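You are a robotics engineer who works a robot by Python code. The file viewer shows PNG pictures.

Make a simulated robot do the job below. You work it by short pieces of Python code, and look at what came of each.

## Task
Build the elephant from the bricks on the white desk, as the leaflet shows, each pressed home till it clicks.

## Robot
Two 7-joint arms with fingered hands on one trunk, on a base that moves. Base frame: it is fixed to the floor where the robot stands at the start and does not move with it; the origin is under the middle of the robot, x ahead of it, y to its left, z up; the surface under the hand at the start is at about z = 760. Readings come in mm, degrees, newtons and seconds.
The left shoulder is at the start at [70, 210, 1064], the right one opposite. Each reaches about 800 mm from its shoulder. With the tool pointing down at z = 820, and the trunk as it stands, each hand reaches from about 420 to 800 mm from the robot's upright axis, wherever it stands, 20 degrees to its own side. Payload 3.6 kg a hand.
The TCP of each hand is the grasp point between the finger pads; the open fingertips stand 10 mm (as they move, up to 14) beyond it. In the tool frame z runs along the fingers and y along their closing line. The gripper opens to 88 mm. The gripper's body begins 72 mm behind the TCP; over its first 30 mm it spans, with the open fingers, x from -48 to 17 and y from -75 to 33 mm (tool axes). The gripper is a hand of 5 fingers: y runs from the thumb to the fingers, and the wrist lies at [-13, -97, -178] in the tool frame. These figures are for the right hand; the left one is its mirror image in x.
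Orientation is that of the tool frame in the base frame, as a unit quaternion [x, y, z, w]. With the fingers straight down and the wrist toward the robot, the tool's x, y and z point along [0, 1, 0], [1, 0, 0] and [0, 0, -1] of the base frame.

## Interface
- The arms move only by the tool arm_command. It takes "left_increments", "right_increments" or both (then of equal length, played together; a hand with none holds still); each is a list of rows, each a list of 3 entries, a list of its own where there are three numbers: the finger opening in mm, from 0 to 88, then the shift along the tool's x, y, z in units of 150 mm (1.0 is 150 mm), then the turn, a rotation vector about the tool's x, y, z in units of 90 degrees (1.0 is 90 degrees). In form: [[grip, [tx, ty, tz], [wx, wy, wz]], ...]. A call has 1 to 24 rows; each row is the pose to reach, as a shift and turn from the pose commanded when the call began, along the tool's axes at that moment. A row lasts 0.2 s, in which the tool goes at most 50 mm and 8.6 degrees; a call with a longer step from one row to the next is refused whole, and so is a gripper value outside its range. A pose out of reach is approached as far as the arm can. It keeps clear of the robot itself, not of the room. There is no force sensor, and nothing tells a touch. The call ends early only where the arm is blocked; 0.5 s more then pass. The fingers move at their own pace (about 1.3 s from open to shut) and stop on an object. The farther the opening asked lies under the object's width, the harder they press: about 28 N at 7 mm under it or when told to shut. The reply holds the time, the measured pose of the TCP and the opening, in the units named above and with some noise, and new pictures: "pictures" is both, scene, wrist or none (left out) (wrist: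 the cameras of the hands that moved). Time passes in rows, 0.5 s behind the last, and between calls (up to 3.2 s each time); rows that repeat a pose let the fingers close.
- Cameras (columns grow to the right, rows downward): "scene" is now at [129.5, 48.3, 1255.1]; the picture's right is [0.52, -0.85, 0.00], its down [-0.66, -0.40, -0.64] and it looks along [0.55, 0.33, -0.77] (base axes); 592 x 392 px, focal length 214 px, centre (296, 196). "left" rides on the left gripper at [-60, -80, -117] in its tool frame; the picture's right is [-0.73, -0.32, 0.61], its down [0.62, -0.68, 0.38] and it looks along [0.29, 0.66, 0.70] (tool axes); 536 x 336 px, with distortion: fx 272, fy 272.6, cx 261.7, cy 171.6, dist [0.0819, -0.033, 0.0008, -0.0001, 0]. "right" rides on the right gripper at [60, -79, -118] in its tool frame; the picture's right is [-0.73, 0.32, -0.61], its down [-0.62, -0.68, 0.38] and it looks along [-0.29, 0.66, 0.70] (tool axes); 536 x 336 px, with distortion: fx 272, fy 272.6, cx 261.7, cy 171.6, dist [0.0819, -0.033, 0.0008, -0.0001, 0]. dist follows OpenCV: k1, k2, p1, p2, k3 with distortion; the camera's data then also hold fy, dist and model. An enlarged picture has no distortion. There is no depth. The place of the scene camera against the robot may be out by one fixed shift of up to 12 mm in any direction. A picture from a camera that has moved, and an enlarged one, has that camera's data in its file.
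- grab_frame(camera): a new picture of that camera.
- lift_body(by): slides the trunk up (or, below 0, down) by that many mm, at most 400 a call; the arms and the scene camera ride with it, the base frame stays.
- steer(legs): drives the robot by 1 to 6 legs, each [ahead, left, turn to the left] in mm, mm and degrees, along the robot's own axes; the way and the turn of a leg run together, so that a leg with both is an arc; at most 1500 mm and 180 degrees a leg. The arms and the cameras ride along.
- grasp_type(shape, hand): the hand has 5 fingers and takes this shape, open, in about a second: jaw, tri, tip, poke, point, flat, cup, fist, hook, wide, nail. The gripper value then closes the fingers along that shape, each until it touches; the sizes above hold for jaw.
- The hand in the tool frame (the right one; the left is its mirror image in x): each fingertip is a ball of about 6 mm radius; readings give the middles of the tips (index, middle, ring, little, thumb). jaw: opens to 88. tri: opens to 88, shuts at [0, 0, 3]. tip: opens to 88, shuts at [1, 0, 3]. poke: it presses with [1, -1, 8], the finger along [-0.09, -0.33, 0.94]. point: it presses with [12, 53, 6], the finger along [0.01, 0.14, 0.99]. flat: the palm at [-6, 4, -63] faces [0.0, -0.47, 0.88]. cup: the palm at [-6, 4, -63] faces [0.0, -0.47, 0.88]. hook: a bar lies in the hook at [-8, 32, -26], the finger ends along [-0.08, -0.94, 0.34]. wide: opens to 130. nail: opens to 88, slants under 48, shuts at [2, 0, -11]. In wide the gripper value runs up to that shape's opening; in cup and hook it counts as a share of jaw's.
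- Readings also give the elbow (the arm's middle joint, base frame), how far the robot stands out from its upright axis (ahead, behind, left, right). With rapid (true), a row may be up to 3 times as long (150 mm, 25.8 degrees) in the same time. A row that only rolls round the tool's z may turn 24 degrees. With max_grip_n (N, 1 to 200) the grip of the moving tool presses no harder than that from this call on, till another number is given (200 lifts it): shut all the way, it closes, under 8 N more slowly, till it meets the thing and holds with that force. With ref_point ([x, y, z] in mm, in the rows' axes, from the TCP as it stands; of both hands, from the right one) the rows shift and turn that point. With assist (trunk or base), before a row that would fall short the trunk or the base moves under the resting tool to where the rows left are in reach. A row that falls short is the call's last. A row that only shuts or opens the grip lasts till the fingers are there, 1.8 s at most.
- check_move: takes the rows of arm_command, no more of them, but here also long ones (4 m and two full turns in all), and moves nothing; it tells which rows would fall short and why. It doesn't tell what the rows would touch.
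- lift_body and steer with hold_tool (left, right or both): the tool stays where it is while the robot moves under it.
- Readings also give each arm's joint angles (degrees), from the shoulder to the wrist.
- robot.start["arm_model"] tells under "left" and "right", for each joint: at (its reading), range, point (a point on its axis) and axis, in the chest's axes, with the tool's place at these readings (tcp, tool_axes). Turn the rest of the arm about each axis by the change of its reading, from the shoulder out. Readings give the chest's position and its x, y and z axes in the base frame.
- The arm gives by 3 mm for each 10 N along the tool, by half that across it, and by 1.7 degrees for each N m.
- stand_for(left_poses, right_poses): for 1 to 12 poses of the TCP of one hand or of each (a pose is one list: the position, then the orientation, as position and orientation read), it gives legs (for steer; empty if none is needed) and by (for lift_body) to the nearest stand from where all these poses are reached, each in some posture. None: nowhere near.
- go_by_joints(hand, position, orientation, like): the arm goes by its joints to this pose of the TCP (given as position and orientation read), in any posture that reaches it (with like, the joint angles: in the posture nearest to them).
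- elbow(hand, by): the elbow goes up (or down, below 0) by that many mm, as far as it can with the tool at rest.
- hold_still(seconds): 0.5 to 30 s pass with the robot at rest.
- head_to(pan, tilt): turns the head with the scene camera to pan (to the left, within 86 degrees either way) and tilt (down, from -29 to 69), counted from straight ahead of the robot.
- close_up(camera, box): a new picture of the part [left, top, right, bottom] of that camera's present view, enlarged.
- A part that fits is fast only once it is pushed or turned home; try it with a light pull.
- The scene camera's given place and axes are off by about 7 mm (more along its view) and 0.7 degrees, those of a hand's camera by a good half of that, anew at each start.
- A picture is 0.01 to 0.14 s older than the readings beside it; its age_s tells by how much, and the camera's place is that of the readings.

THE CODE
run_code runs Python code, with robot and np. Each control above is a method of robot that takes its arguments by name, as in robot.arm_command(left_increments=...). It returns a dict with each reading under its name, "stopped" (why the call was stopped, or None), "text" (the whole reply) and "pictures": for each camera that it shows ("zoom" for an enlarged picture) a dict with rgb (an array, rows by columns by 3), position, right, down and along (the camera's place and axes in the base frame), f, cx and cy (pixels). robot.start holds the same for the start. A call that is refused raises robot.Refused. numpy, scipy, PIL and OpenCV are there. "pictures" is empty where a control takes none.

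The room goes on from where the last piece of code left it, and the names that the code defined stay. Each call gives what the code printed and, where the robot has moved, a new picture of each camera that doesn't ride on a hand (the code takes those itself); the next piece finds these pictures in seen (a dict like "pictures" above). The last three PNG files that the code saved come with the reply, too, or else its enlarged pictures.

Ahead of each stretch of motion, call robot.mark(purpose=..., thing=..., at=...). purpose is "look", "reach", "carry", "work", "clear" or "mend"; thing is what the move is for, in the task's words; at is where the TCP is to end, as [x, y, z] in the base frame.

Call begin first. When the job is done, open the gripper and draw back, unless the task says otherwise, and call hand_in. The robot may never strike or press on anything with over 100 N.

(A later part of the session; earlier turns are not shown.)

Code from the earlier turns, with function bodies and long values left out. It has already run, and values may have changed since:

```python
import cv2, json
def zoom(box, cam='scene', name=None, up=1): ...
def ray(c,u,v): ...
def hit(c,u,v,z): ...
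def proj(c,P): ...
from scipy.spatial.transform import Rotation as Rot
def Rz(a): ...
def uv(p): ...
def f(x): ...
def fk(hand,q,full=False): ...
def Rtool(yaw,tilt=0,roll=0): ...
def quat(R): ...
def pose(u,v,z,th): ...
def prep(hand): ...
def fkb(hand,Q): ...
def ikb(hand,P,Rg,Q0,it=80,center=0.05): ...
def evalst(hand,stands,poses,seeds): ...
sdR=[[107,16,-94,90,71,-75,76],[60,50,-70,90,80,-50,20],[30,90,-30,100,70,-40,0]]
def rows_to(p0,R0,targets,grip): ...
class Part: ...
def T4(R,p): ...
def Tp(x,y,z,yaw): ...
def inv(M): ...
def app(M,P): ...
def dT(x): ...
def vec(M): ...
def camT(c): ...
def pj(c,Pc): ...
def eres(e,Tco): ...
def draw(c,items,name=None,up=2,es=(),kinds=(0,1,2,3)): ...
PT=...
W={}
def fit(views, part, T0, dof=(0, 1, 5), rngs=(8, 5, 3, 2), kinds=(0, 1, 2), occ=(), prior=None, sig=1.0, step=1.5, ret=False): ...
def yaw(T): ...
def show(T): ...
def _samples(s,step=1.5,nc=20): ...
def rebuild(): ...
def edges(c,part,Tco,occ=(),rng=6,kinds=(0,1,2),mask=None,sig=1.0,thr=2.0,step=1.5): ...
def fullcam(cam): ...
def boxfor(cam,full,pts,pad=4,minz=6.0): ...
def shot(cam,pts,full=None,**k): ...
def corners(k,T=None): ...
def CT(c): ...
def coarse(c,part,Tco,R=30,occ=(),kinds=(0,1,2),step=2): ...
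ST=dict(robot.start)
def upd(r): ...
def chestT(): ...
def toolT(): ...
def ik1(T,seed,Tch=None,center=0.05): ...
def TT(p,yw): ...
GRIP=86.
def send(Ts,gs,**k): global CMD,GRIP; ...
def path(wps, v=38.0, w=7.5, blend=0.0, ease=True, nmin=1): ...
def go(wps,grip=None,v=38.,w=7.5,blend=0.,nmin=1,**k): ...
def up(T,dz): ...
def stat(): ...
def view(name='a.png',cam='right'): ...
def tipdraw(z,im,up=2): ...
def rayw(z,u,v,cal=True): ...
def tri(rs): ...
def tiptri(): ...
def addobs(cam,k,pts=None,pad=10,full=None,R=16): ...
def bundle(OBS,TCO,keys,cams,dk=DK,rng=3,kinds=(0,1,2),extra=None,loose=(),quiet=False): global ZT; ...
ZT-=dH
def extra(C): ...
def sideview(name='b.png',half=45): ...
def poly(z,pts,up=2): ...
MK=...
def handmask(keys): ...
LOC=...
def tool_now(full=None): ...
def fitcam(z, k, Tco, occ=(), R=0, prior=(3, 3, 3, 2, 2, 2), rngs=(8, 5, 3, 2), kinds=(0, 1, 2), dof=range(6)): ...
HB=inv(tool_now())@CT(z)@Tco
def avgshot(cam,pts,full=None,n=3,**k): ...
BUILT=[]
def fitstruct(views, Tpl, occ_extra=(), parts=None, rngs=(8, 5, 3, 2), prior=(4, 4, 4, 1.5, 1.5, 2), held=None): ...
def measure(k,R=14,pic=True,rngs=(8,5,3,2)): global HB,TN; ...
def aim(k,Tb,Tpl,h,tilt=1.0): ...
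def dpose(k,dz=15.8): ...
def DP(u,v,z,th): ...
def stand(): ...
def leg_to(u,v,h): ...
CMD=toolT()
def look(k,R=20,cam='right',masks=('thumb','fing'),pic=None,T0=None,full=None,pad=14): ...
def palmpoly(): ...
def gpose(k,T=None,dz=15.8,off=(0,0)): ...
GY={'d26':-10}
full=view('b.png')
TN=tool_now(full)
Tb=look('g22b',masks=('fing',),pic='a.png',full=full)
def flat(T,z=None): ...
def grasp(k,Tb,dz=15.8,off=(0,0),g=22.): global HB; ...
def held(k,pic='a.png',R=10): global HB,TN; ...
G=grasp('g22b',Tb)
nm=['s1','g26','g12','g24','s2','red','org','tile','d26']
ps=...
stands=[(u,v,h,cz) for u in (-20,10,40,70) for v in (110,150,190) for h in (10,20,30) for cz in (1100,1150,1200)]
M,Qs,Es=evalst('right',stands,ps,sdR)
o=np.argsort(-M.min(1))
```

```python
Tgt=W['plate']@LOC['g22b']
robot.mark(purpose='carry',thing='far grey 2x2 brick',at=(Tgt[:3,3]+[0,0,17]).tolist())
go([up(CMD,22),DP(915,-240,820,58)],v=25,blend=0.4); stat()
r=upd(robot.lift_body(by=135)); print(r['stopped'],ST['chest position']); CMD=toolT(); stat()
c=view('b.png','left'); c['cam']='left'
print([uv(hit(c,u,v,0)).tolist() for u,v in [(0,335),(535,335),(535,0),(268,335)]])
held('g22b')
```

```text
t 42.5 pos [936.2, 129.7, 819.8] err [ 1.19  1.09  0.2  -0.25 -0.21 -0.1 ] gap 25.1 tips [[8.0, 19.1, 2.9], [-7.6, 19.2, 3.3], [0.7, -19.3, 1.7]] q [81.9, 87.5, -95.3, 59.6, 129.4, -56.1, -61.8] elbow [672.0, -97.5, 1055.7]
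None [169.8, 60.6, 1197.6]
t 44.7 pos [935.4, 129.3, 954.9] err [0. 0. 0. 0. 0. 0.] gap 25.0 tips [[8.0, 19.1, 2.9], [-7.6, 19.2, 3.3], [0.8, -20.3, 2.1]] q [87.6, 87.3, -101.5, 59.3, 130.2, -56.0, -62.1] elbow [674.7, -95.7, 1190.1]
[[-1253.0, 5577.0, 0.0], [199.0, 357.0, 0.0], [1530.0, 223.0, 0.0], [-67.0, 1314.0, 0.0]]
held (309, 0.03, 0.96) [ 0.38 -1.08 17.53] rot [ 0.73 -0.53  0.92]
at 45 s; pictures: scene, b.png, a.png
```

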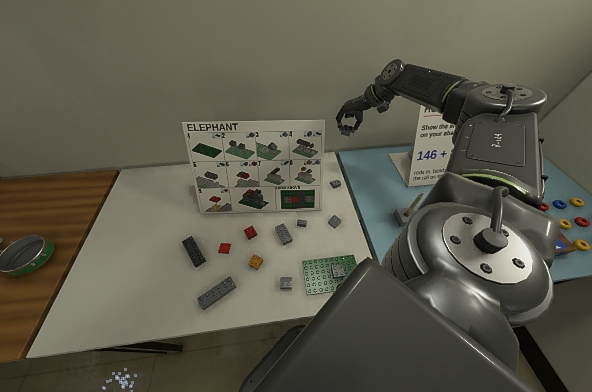

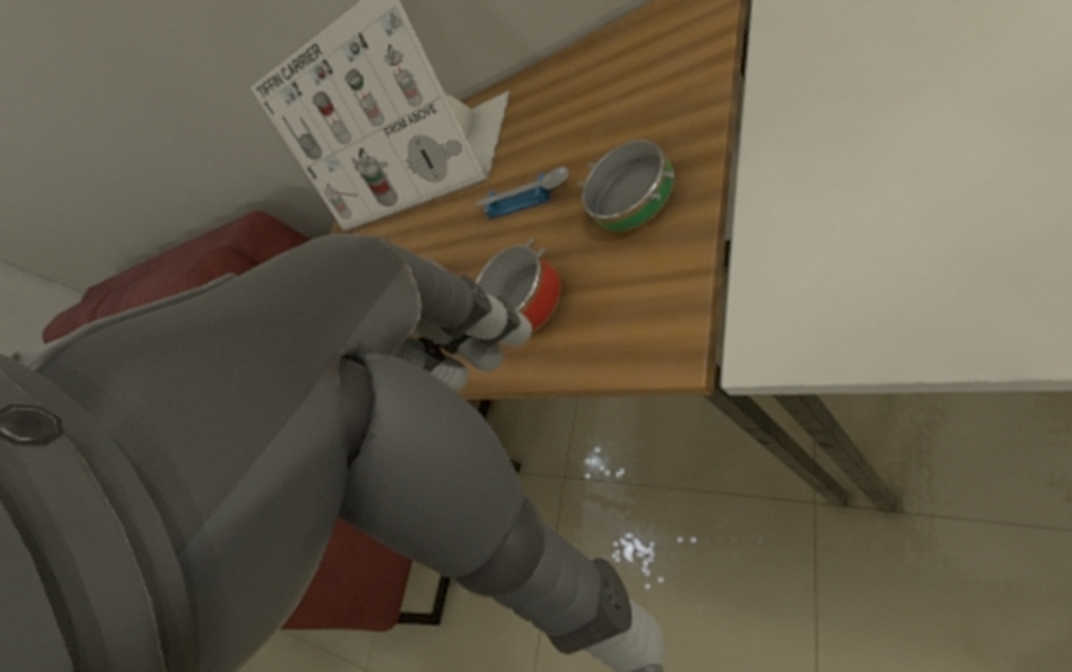

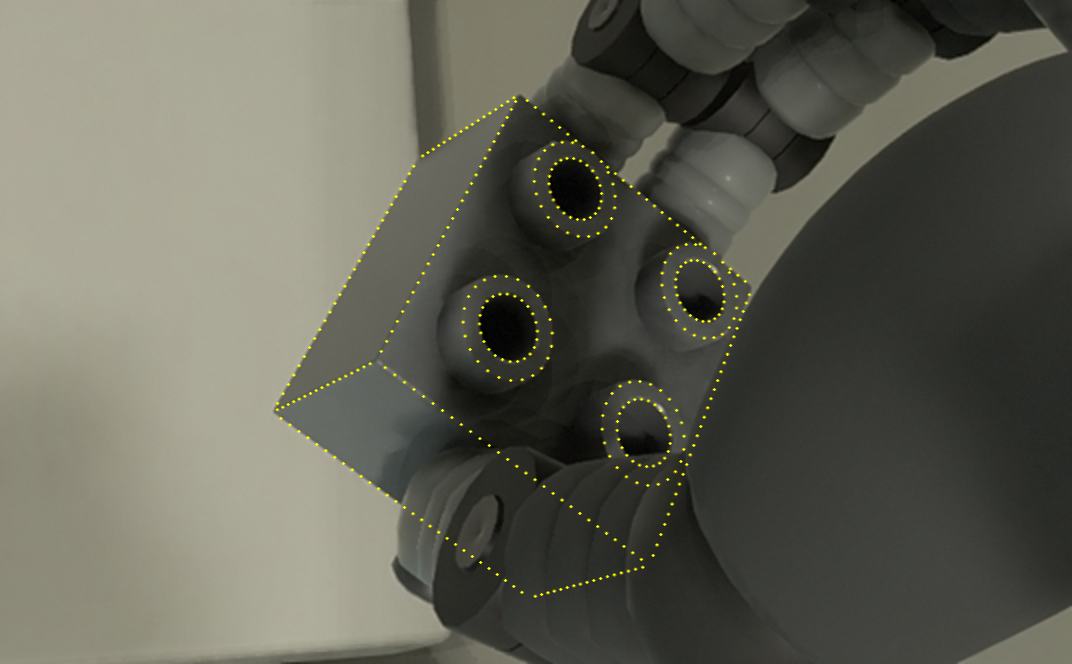

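```python
lg=leg_to(40,185,22); print(lg)
r=upd(robot.steer(legs=[lg])); print(r['stopped'],stand()); CMD=toolT(); stat(); print(uv(CMD[:3,3]))
def placepose(k,h,Tpl=None): 
    Tpl=W['plate'] if Tpl is None else Tpl
    return Tpl@LOC[k]@Tp(0,0,h,0)@inv(HB)
def chk(Ts):
    r=robot.check_move(right_increments=rows_to(CMD[:3,3],CMD[:3,:3],[(T[:3,3],T[:3,:3]) for T in Ts],GRIP)); t=r['text'].split('\n')[0]
    if 'every row' not in t: print(r['text'])
    return 'every row' in t
wp=[placepose('g22b',60),placepose('g22b',8)]
if chk(wp):
    go(wp,v=40,blend=0.6); stat()
    Tb,Tpl,rel=measure('g22b',R=6)
```

```text
[-20.360232373503212, 240.2357235249236, -16.299999999999997]
None [ 40.25654383 189.95386461  21.5       ]
t 46.6 pos [724.0, 39.6, 955.0] err [0. 0. 0. 0. 0. 0.] gap 25.0 tips [[8.0, 19.1, 2.9], [-7.6, 19.2, 3.3], [0.5, -19.9, 2.0]] q [87.7, 87.2, -101.4, 59.3, 129.7, -56.4, -61.7] elbow [407.6, -101.8, 1190.7]
[ 684. -240.  955.]
t 49.9 pos [487.5, 126.5, 790.7] err [ 1.73 -2.99  0.93 -0.01  0.23 -0.27] gap 25.0 tips [[8.0, 19.1, 2.9], [-7.6, 19.2, 3.3], [0.5, -19.9, 2.0]] q [80.2, 92.8, -133.9, 123.8, -0.5, -43.4, 104.7] elbow [378.7, -131.3, 1177.0]
brick (302, 0.05, 0.99) plate (679, 0.2, 0.96) ([507.4, 81.1, 759.26], np.float64(23.13), 'tilt', [0.03, 0.12])
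REL [-1.39  1.34  7.21  0.09 -0.03  1.18] inhand [-0.1  -1.47 17.7 ]
at 50 s; pictures: scene, a.png, b.png
```

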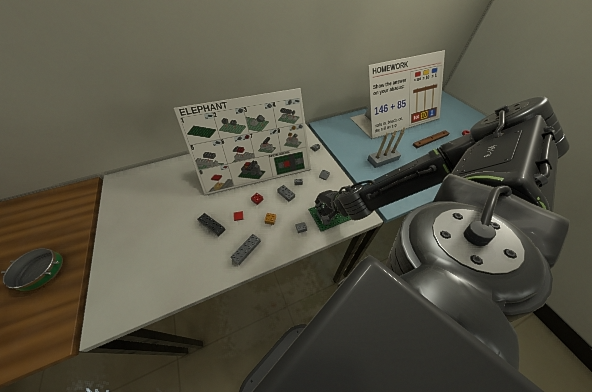

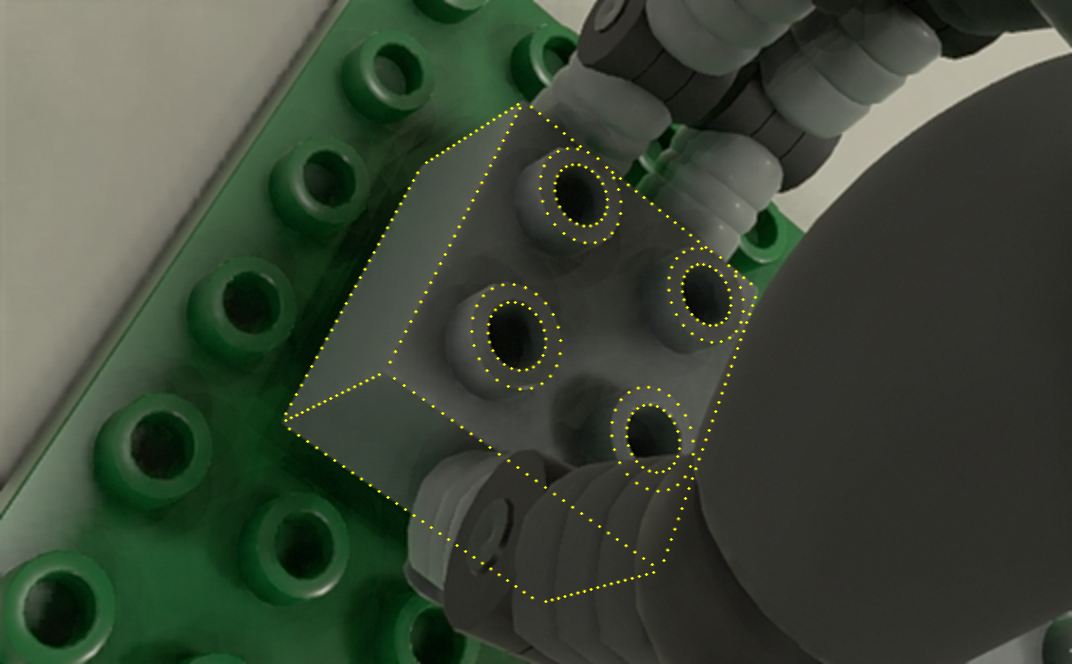

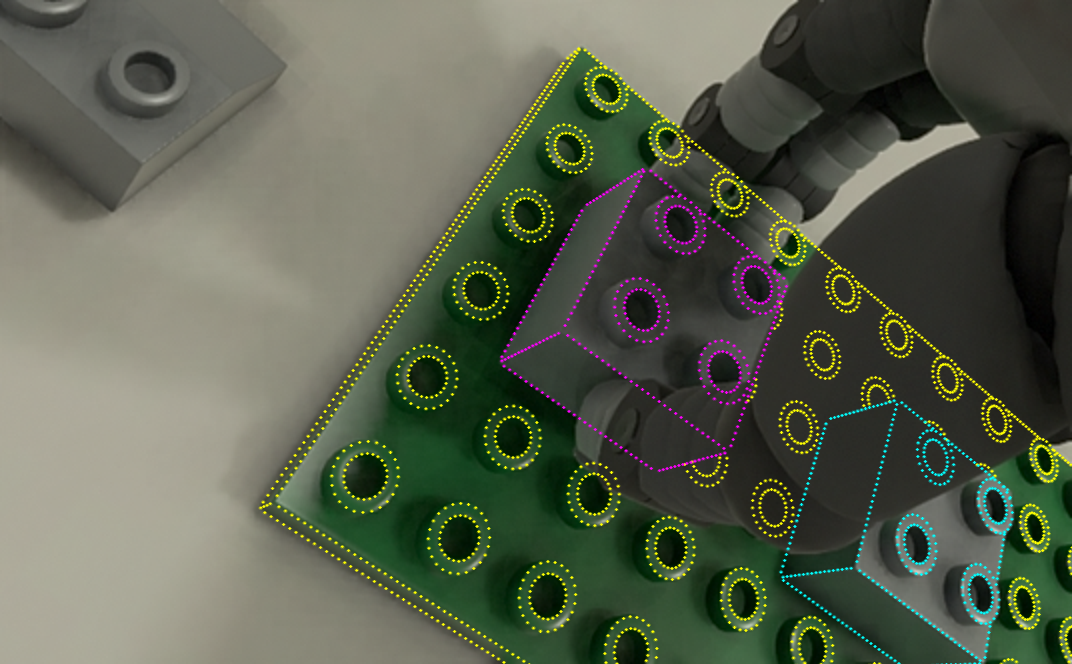

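```python
Kr=np.array([[272,0,261.7],[0,272.6,171.6],[0,0,1]]); Dr=np.array([0.0819,-0.033,0.0008,-0.0001,0])
def upoly(pts): return cv2.undistortPoints(np.array(pts,np.float64)[:,None]/2,Kr,Dr)[:,0]
MK['thumb']=upoly([(436,530),(440,495),(470,487),(500,490),(527,488),(532,465),(552,425),(590,390),(640,362),(622,330),(622,285),(640,250),(690,235),(810,280),(1072,360),(1200,400),(1200,750),(830,750),(770,672),(712,585),(697,530),(600,578),(560,592),(515,580),(450,562)])
MK['fing']=upoly([(484,385),(497,345),(540,305),(560,285),(640,245),(660,370),(560,430),(530,425)])
Tb,Tpl,rel=measure('g22b',R=4,pic=False); print(np.round(vec(inv(CMD)@TN),2))
```

```text
brick (294, 0.0, 0.99) plate (1136, 0.22, 0.96) ([507.36, 81.05, 759.25], np.float64(23.07), 'tilt', [-0.0, 0.14])
REL [-1.38  1.37  7.25  0.11  0.    1.22] inhand [-0.1  -1.46 17.7 ]
[ 1.48 -2.72  1.11 -0.17 -0.01 -0.34]
at 50 s; pictures: 281_zoom.png, 282_zoom.png, 283_zoom.png
```

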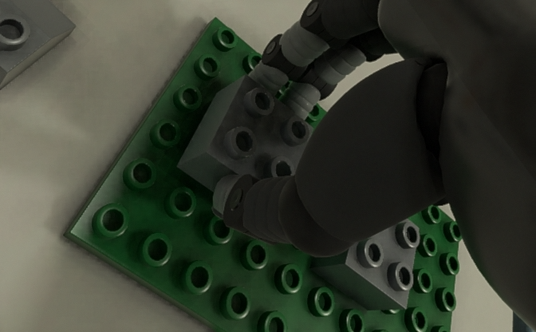

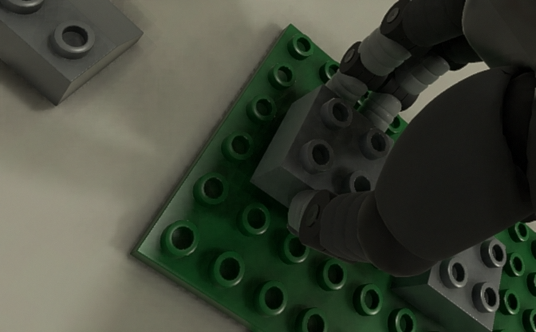

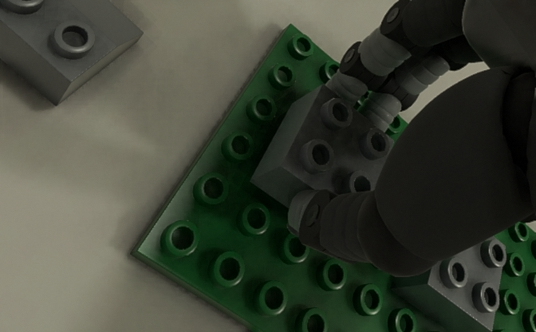

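```python
robot.mark(purpose='work',thing='far grey 2x2 brick',at=placepose('g22b',0)[:3,3].tolist())
go([aim('g22b',Tb,Tpl,5.3)],v=4); stat()
Tb,Tpl,rel=measure('g22b',R=4,pic=False); print(np.round(vec(inv(CMD)@TN),2))
def press(k,Tb,Tpl,depth=10.,v=3.):
    A=aim(k,Tb,Tpl,3.5,tilt=0); B=up(A,-3.5-depth)
    Ts=path([A,B],v=v)+[B]; send(Ts,[GRIP]*len(Ts)); stat()
    out=measure(k,R=10); print('defl',np.round(vec(inv(CMD)@TN),2)); return out
if np.abs(rel[:2]).max()<1.2 and abs(rel[5])<1.5:
    Tb,Tpl,rel=press('g22b',Tb,Tpl)
```

```text
t 50.5 pos [489.8, 127.8, 789.0] err [ 3.39 -1.76  0.71 -0.41 -0.07 -0.09] gap 25.0 tips [[8.0, 19.1, 2.9], [-7.6, 19.2, 3.3], [0.5, -19.9, 2.0]] q [80.0, 92.1, -134.2, 123.6, -1.2, -44.8, 106.9] elbow [380.5, -129.8, 1177.5]
brick (295, 0.0, 0.98) plate (1149, 0.23, 0.97) ([508.4, 80.82, 759.94], np.float64(22.96), 'tilt', [0.02, 0.1])
REL [ 0.1  -0.11  5.5  -0.02 -0.35 -0.2 ] inhand [-0.12 -1.43 17.77]
[ 0.78 -1.8   0.11 -0.54 -0.03  0.01]
t 52.5 pos [490.4, 127.1, 779.3] err [ 2.44 -1.3  -5.09 -0.54 -0.26  0.01] gap 26.5 tips [[6.7, 18.8, 3.0], [-7.7, 17.9, 1.1], [0.4, -18.8, 2.6]] q [78.9, 89.9, -134.7, 121.8, -3.0, -44.6, 109.9] elbow [388.4, -117.9, 1171.8]
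brick (286, 0.06, 0.98) plate (1060, 0.23, 0.97) ([507.83, 81.82, 759.79], np.float64(22.77), 'tilt', [0.03, 0.12])
REL [ 0.18  0.04 -0.05  0.09 -0.2  -0.13] inhand [-0.76 -1.23 15.01]
defl [ 2.72 -1.66 -6.91 -0.63 -0.22  0.08]
at 53 s; pictures: scene, a.png, b.png
```

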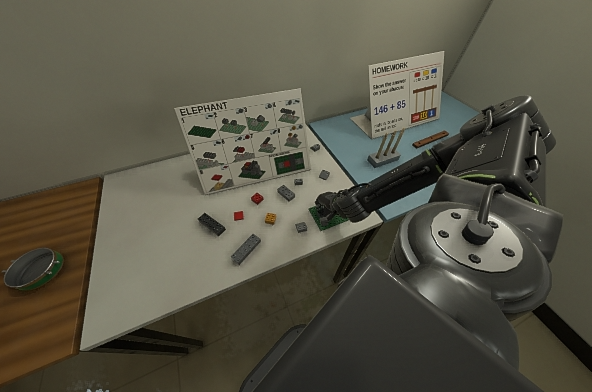

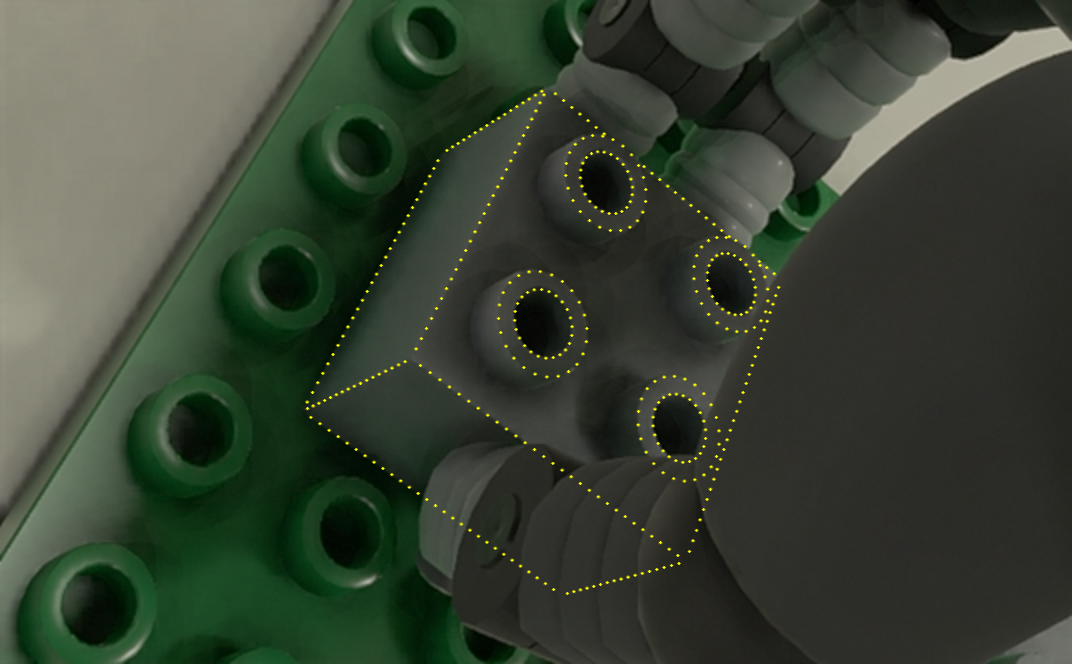

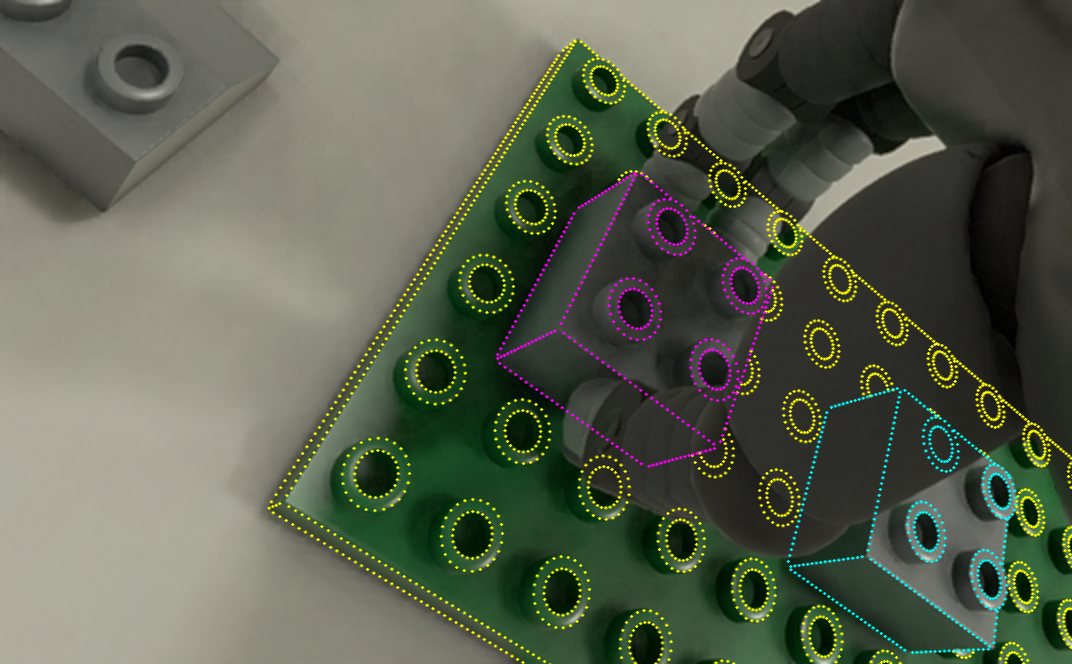

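```python
def pull(k,rise):
    Tz=CMD.copy(); go([up(CMD,rise)],v=6); 
    Tb,Tpl,rel=measure(k,R=10,pic=False)
    lift=(Tpl@LOC[k])[2,3]-(ZT+LOC[k][2,3]); print('plate lifted under the brick by',round(lift,2))
    return Tb,Tpl,rel,lift
def release(k,lift,g=48.):
    robot.mark(purpose='clear',thing=NAME[k],at=up(CMD,40)[:3,3].tolist())
    Tr=up(CMD,-max(0,lift)-0.3); send([Tr,Tr],[GRIP,g]); BUILT.append(k)
NAME={'g22b':'far grey 2x2 brick','s1':'grey slope brick (trunk tip)','g12':'grey 1x2 brick','g26':'grey 2x6 brick','g24':'grey 2x4 brick','s2':'grey slope brick (back)','red':'red 2x2 brick','d26':'dark grey 2x6 brick (ears)','org':'orange 2x2 brick','s3':'grey slope brick (forehead)','tile':'red tile'}
Tb,Tpl,rel,lift=pull('g22b',11.5)
if abs(rel[2])<0.4 and lift>0.8:
    release('g22b',lift); stat()
```

```text
brick (296, 0.06, 0.98) plate (1094, 0.24, 0.97) ([508.59, 81.2, 760.63], np.float64(23.24), 'tilt', [0.52, -0.97])
REL [ 0.19 -0.01 -0.13  0.16 -0.22 -0.1 ] inhand [-0.24 -1.37 17.16]
plate lifted under the brick by 1.85
t 56.1 pos [491.4, 126.8, 783.3] err [ 1.74 -0.56  0.26 -0.19 -0.36  0.11] gap 47.3 tips [[8.6, 29.2, 3.4], [-6.3, 28.6, 3.2], [0.5, -30.5, 2.2]] q [79.0, 90.9, -133.9, 122.7, -1.5, -44.8, 107.9] elbow [386.2, -126.4, 1174.3]
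at 56 s; pictures: scene, 309_zoom.png, 310_zoom.png, 311_zoom.png
```

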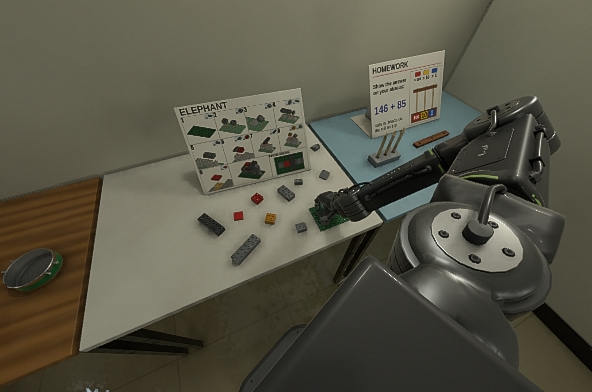

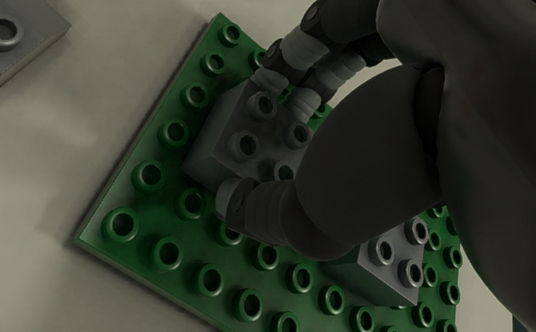

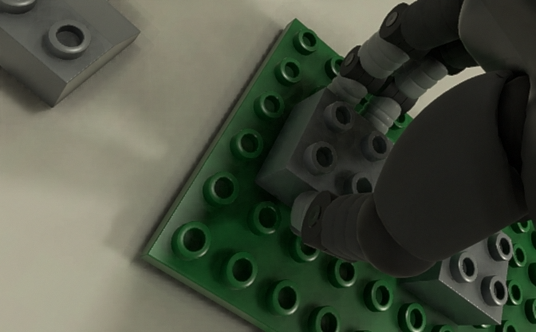

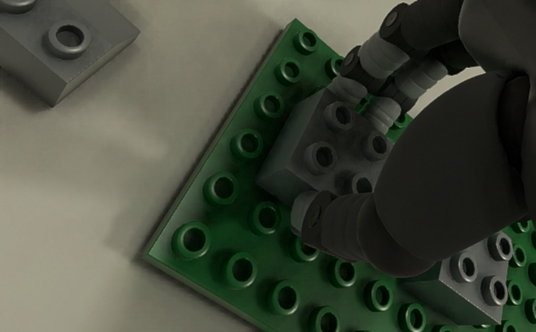

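```python
CMD=CMD@dT(np.array([1.6,-1.1,0.3,-0.25,-0.2,0]))
def reach(k,via,dz=15.8,off=(0,0),hov=36,grip=None):
    global TN
    G=gpose(k,None,dz,off); robot.mark(purpose='reach',thing=NAME[k],at=G[:3,3].tolist())
    wp=list(via)+[up(G,hov)]
    if not chk(wp+[G]): return None
    go(wp,v=38,blend=0.45,grip=grip); stat()
    full=fullcam('right'); TN=tool_now(full); print('TN',np.round(vec(inv(CMD)@TN),2))
    return look(k,masks=('fing',),pic='a.png',full=full)
def grasp(k,Tb,dz=15.8,off=(0,0),g=22.):
    global HB
    Tb=flat(Tb,0.5*(ZT+Tb[2,3])); W[k]=Tb
    G=gpose(k,Tb,dz,off); Gc=G.copy(); Gc[:3,3]-=0.6*(TN[:3,3]-CMD[:3,3])
    Ts=path([up(Gc,16),Gc],v=14,blend=0.3)
    send(Ts+[Gc,Gc],[GRIP]*len(Ts)+[GRIP,g]); stat()
    HB=inv(G)@Tb
    return G
def updplate(pic=None):
    z=avgshot('scene',corners('plate'),n=2); Tpl,inf=fitstruct([(z,CT(z),[])],W['plate']); print('plate by scene',show(Tpl),inf)
    if pic: draw(z,[(PT['plate'],inv(CT(z))@Tpl)]+[(PT[j],inv(CT(z))@Tpl@LOC[j]) for j in BUILT],pic,kinds=(0,1))
    return Tpl
W['plate']=flat(Tpl,ZT)
Tb=reach('s1',[up(CMD,32)],dz=15.,off=(0,4))
view('b.png')
```

```text
t 59.6 pos [444.9, 200.5, 810.5] err [-0.76 -0.02  0.21 -0.11 -0.02  0.03] gap 47.3 tips [[8.6, 29.2, 3.4], [-6.3, 28.6, 3.2], [0.5, -30.5, 2.2]] q [55.6, 86.8, -96.6, 111.8, 112.8, -26.5, -64.3] elbow [401.5, -104.7, 1172.3]
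TN [-0.18 -0.07 -0.27 -0.22  0.02  0.03]
look s1 (323, 0.07, 0.94) ([448.65, 202.37, 758.95], np.float64(106.41), 'tilt', [-0.08, 0.33]) d [ 0.65  0.94 -0.75]
at 60 s; pictures: scene, a.png, b.png
```

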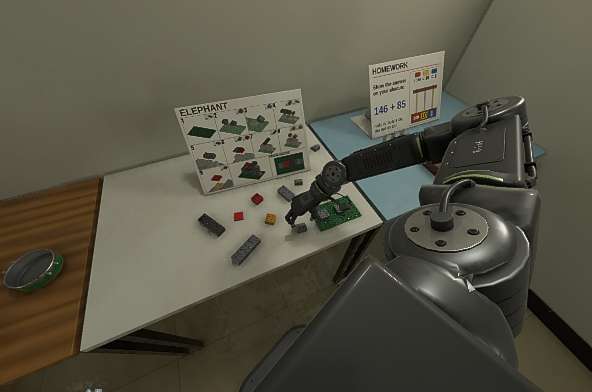

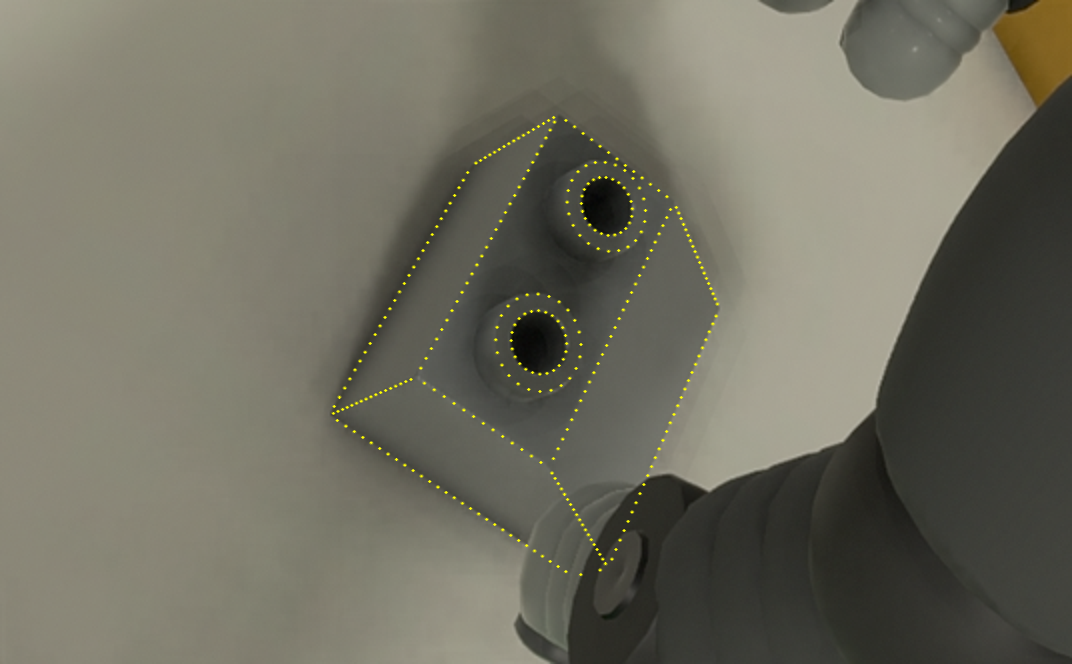

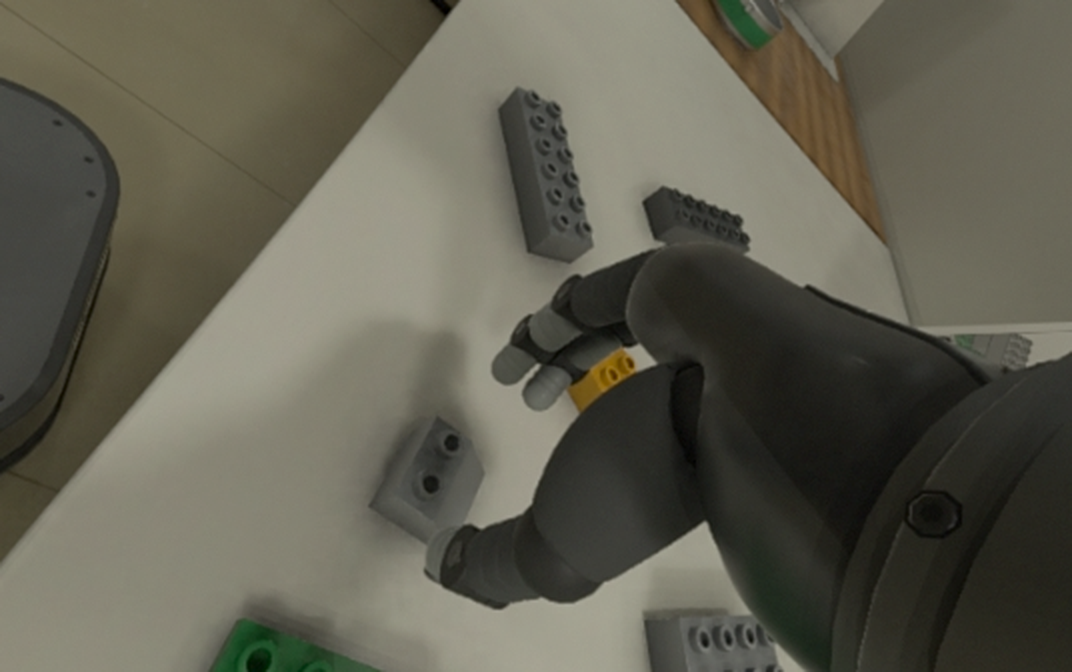

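```python
G=grasp('s1',Tb,dz=15.,off=(0,4))
held('s1')
z=shot('scene',corners('s1'),pad=10); draw(z,[],'b.png')
```

```text
t 62.2 pos [443.6, 201.2, 773.9] err [ 1.07  0.27  0.27 -0.13  0.1   0.09] gap 23.3 tips [[7.3, 19.1, 3.2], [-6.8, 19.3, 2.6], [0.1, -20.3, 1.9]] q [51.5, 82.1, -97.4, 106.3, 117.3, -22.7, -71.0] elbow [409.8, -88.9, 1151.3]
held (282, 0.06, 0.97) [-5.22 -0.21 14.88] rot [ 0.07 -1.36 -0.59]
at 62 s; pictures: scene, a.png, b.png
```

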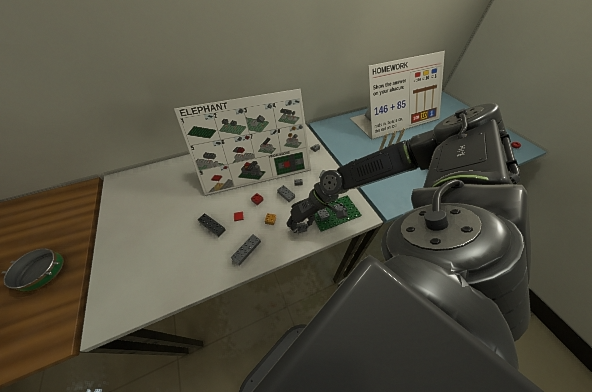

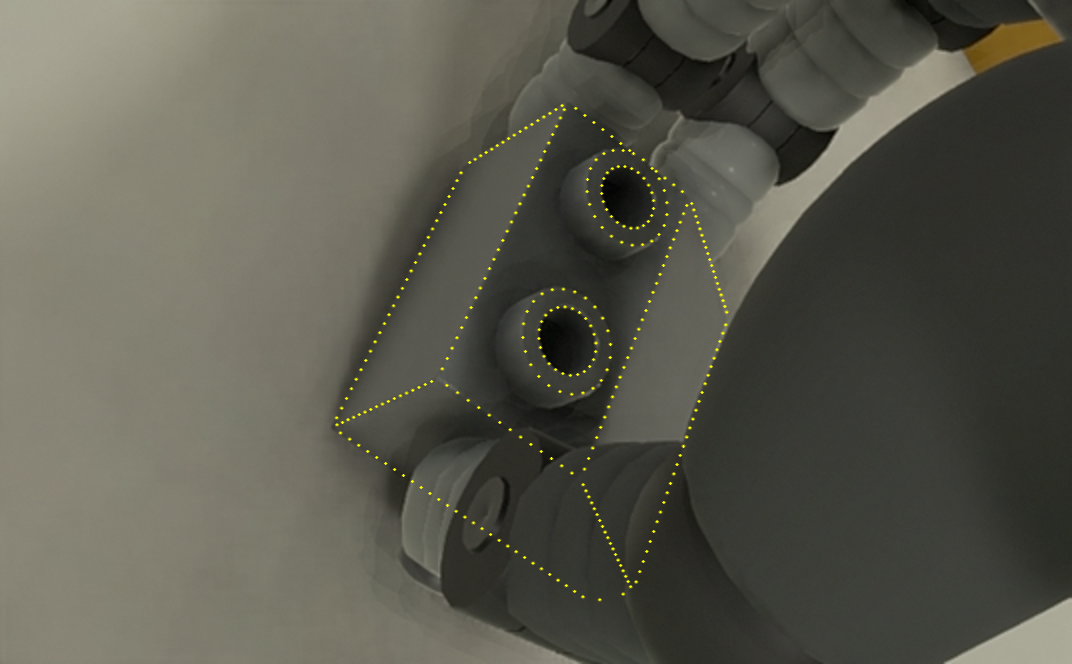

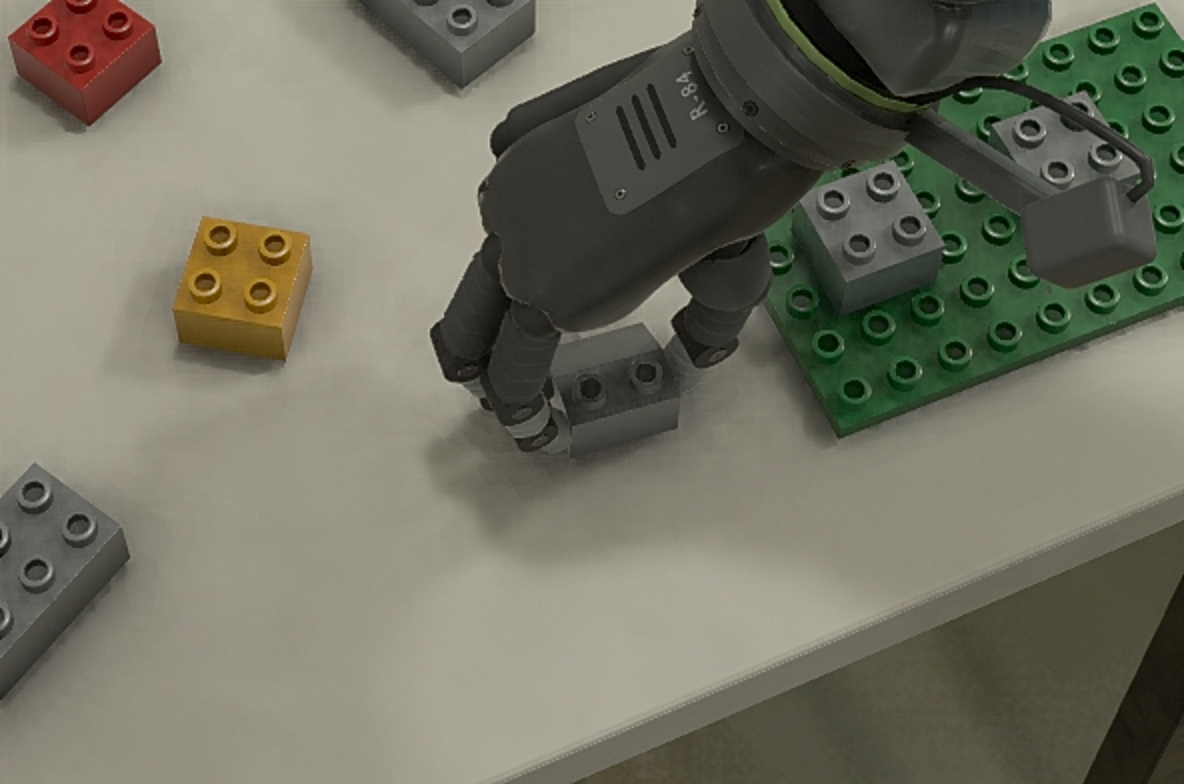

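```python
def carry(k,zclear,h=8.,via=()):
    Tp_=placepose(k,h); robot.mark(purpose='carry',thing=NAME[k],at=placepose(k,0)[:3,3].tolist())
    zt_=ZT+zclear+HB[2,3]
    A=up(CMD,zt_-CMD[2,3]) if not len(via) else via[0]
    B=up(Tp_,max(zt_-Tp_[2,3],18))
    wp=[A]+list(via[1:])+[B,Tp_]
    if not chk(wp): return None
    Ts=path(wp,v=34,blend=0.4); Ts.append(Ts[-1]); send(Ts,[GRIP]*len(Ts)); stat()
    out=measure(k,R=10); print('TN',np.round(vec(inv(CMD)@TN),2)); return out
def align(k,Tb,Tpl,h=5.4):
    robot.mark(purpose='work',thing=NAME[k],at=placepose(k,0,Tpl)[:3,3].tolist())
    go([aim(k,Tb,Tpl,h)],v=4)
    out=measure(k,R=4,pic=False); print('TN',np.round(vec(inv(CMD)@TN),2)); return out
Tb,Tpl,rel=carry('s1',48)
```

```text
t 66.1 pos [532.1, 26.4, 787.8] err [-0.53 -0.26  1.3  -0.03 -0.06 -0.19] gap 25.4 tips [[8.9, 18.7, 2.6], [-6.4, 19.1, 2.6], [0.1, -20.3, 1.9]] q [103.0, 114.3, -145.0, 111.1, 24.1, -24.7, 63.3] elbow [289.7, -192.0, 1150.9]
brick (283, 0.04, 0.98) plate (1898, 0.22, 0.93) ([506.99, 80.3, 758.61], np.float64(22.37), 'tilt', [-0.17, 0.11])
REL [-0.09 -0.47  8.91  0.    0.55  1.2 ] inhand [-4.83 -1.24 14.16]
TN [-1.02 -1.96  0.7  -0.2  -0.01 -0.18]
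at 66 s; pictures: scene, a.png, b.png
```

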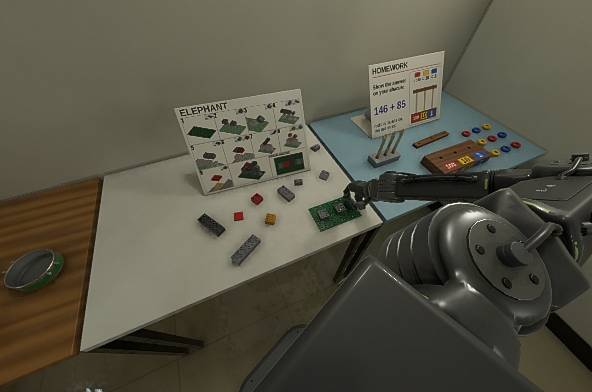

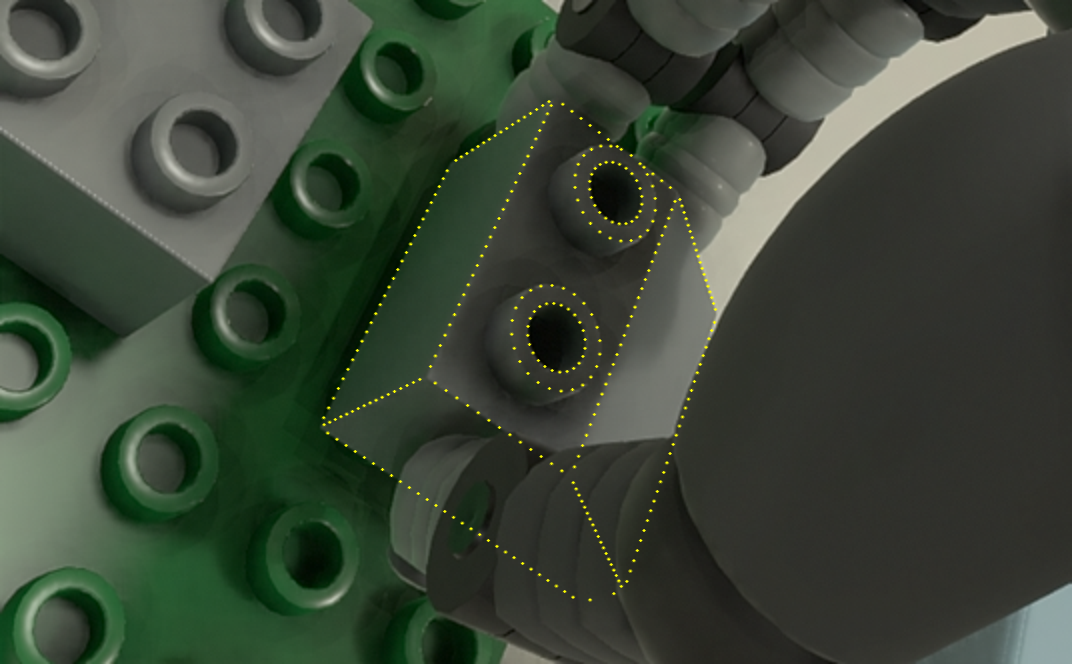

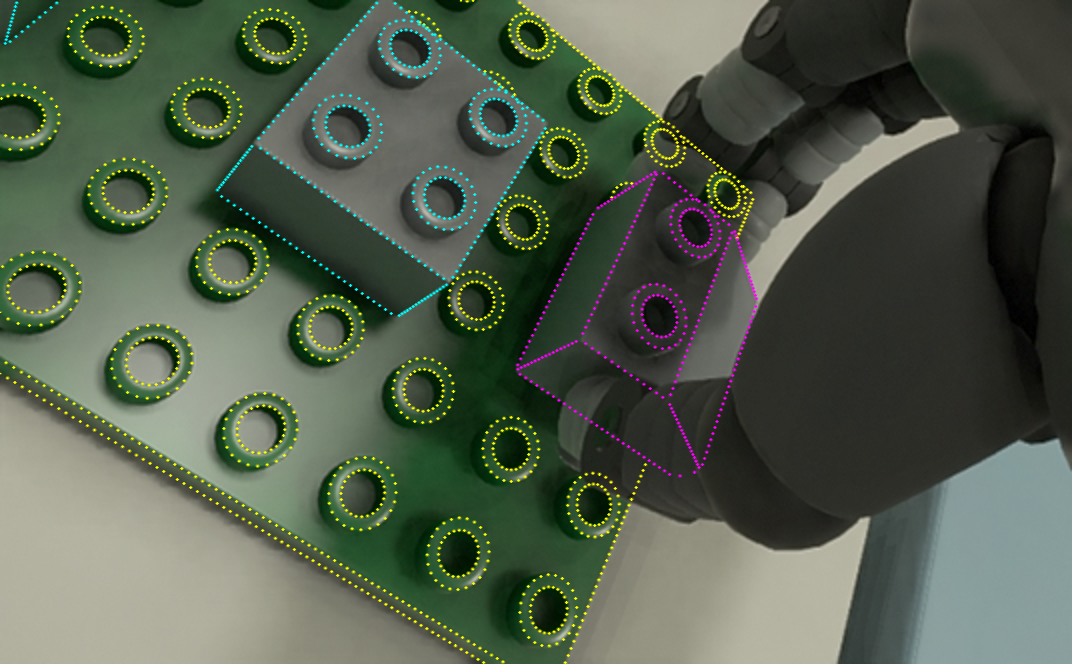

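```python
W['plate']=flat(Tpl,ZT)
Tb,Tpl,rel=align('s1',Tb,Tpl)
if np.abs(rel[:2]).max()<1.2 and abs(rel[5])<1.5:
    Tb,Tpl,rel=press('s1',Tb,Tpl)
```

```text
brick (282, 0.04, 0.98) plate (1632, 0.67, 0.65) ([508.26, 81.71, 759.9], np.float64(22.22), 'tilt', [-1.66, -0.15])
REL [1.93 0.42 4.8  1.67 1.45 0.22] inhand [-4.56 -1.27 14.23]
TN [ 0.04  1.25 -0.42 -0.23  0.14  0.  ]
at 67 s; pictures: scene, 345_zoom.png, 346_zoom.png, 347_zoom.png
```

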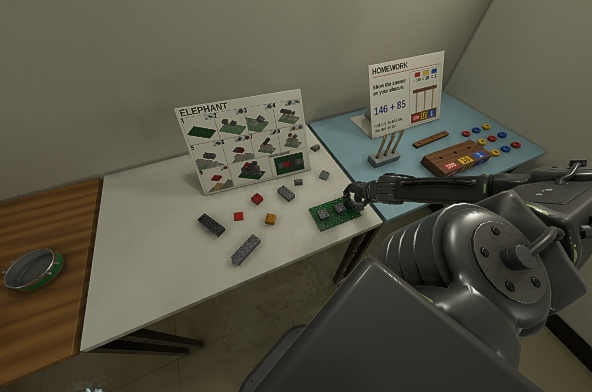

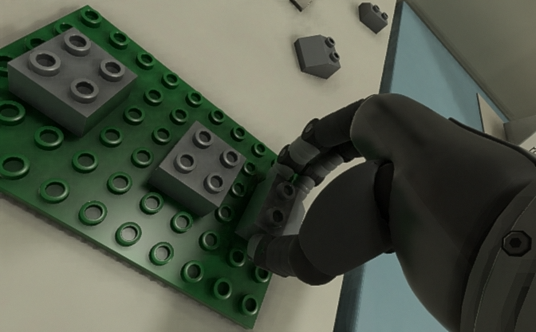

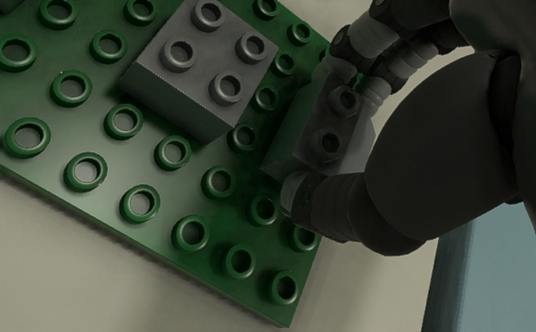

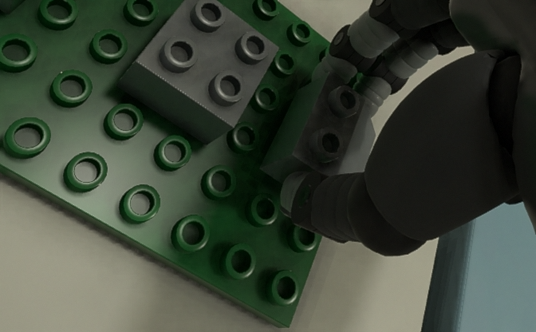

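```python
def fitstruct_r(views,Tpl,held=None,thr=0.88):
    best=None
    Rc=views[0][1][:3,:3]
    for d in [(0,0),(1.5,0),(-1.5,0),(0,1.5),(0,-1.5),(2,2),(-2,2),(2,-2),(-2,-2),(3.5,0),(-3.5,0),(0,3.5),(0,-3.5)]:
        T0=T4(np.eye(3),Rc@[d[0],d[1],0])@Tpl
        T,info=fitstruct(views,T0,held=held,rngs=(10,7,5,3,2),prior=(4,4,4,1,1,1.5))
        if best is None or info[2]>best[1][2]: best=(T,info)
        if info[2]>=thr and info[1]<0.35: break
    return best
def measure(k,R=14,pic=True,rngs=(8,5,3,2)):
    global HB,TN
    full=fullcam('right'); TN=tool_now(full)
    z=avgshot('right',corners(k,TN@HB),full,pad=12); Tc=CT(z)
    Tco,info=fitcam(z,k,inv(Tc)@TN@HB,[handmask(['thumb'])],R=R,prior=(3,3,3,4,4,4),rngs=rngs); Tb=Tc@Tco; HB=inv(TN)@Tb
    mk=[handmask(['thumb','fing'])]
    z2=avgshot('right',corners('plate'),full,n=2); z3=avgshot('right',app(W['plate']@LOC[k],np.array([[40,45,0],[-40,45,0],[-40,-30,-10],[30,-20,20]])),full,n=2)
    Tpl,info2=fitstruct_r([(z2,Tc,mk),(z3,Tc,mk)],W['plate'],held=(k,Tb))
    rel=vec(inv(Tpl@LOC[k])@Tb)
    global GOOD
    GOOD=info[2]>0.88 and info2[2]>0.86
    print('brick',info,'plate',info2,show(Tpl),'' if GOOD else 'BAD FIT'); print('REL',np.round(rel,2),'inhand',np.round(HB[:3,3],2), 'camdrift',np.round(z3['position']-full['position'],2))
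    draw(z,[(PT[k],Tco)],'a.png') if pic else None
    draw(z3,[(PT['plate'],inv(Tc)@Tpl)]+[(PT[j],inv(Tc)@Tpl@LOC[j]) for j in BUILT]+[(PT[k],Tco)],'b.png')
    return Tb,Tpl,rel
Tb,Tpl,rel=measure('s1',R=4); print('TN',np.round(vec(inv(CMD)@TN),2))
```

```text
brick (285, 0.01, 0.97) plate (1851, 0.25, 0.93) ([509.32, 82.21, 759.61], np.float64(22.34), 'tilt', [-0.17, 0.07]) 
REL [ 0.39  0.42  5.43  1.42 -0.03  0.18] inhand [-4.57 -1.21 14.34] camdrift [0. 0. 0.]
TN [ 0.04  1.25 -0.42 -0.23  0.14  0.  ]
at 67 s; pictures: a.png, b.png
```

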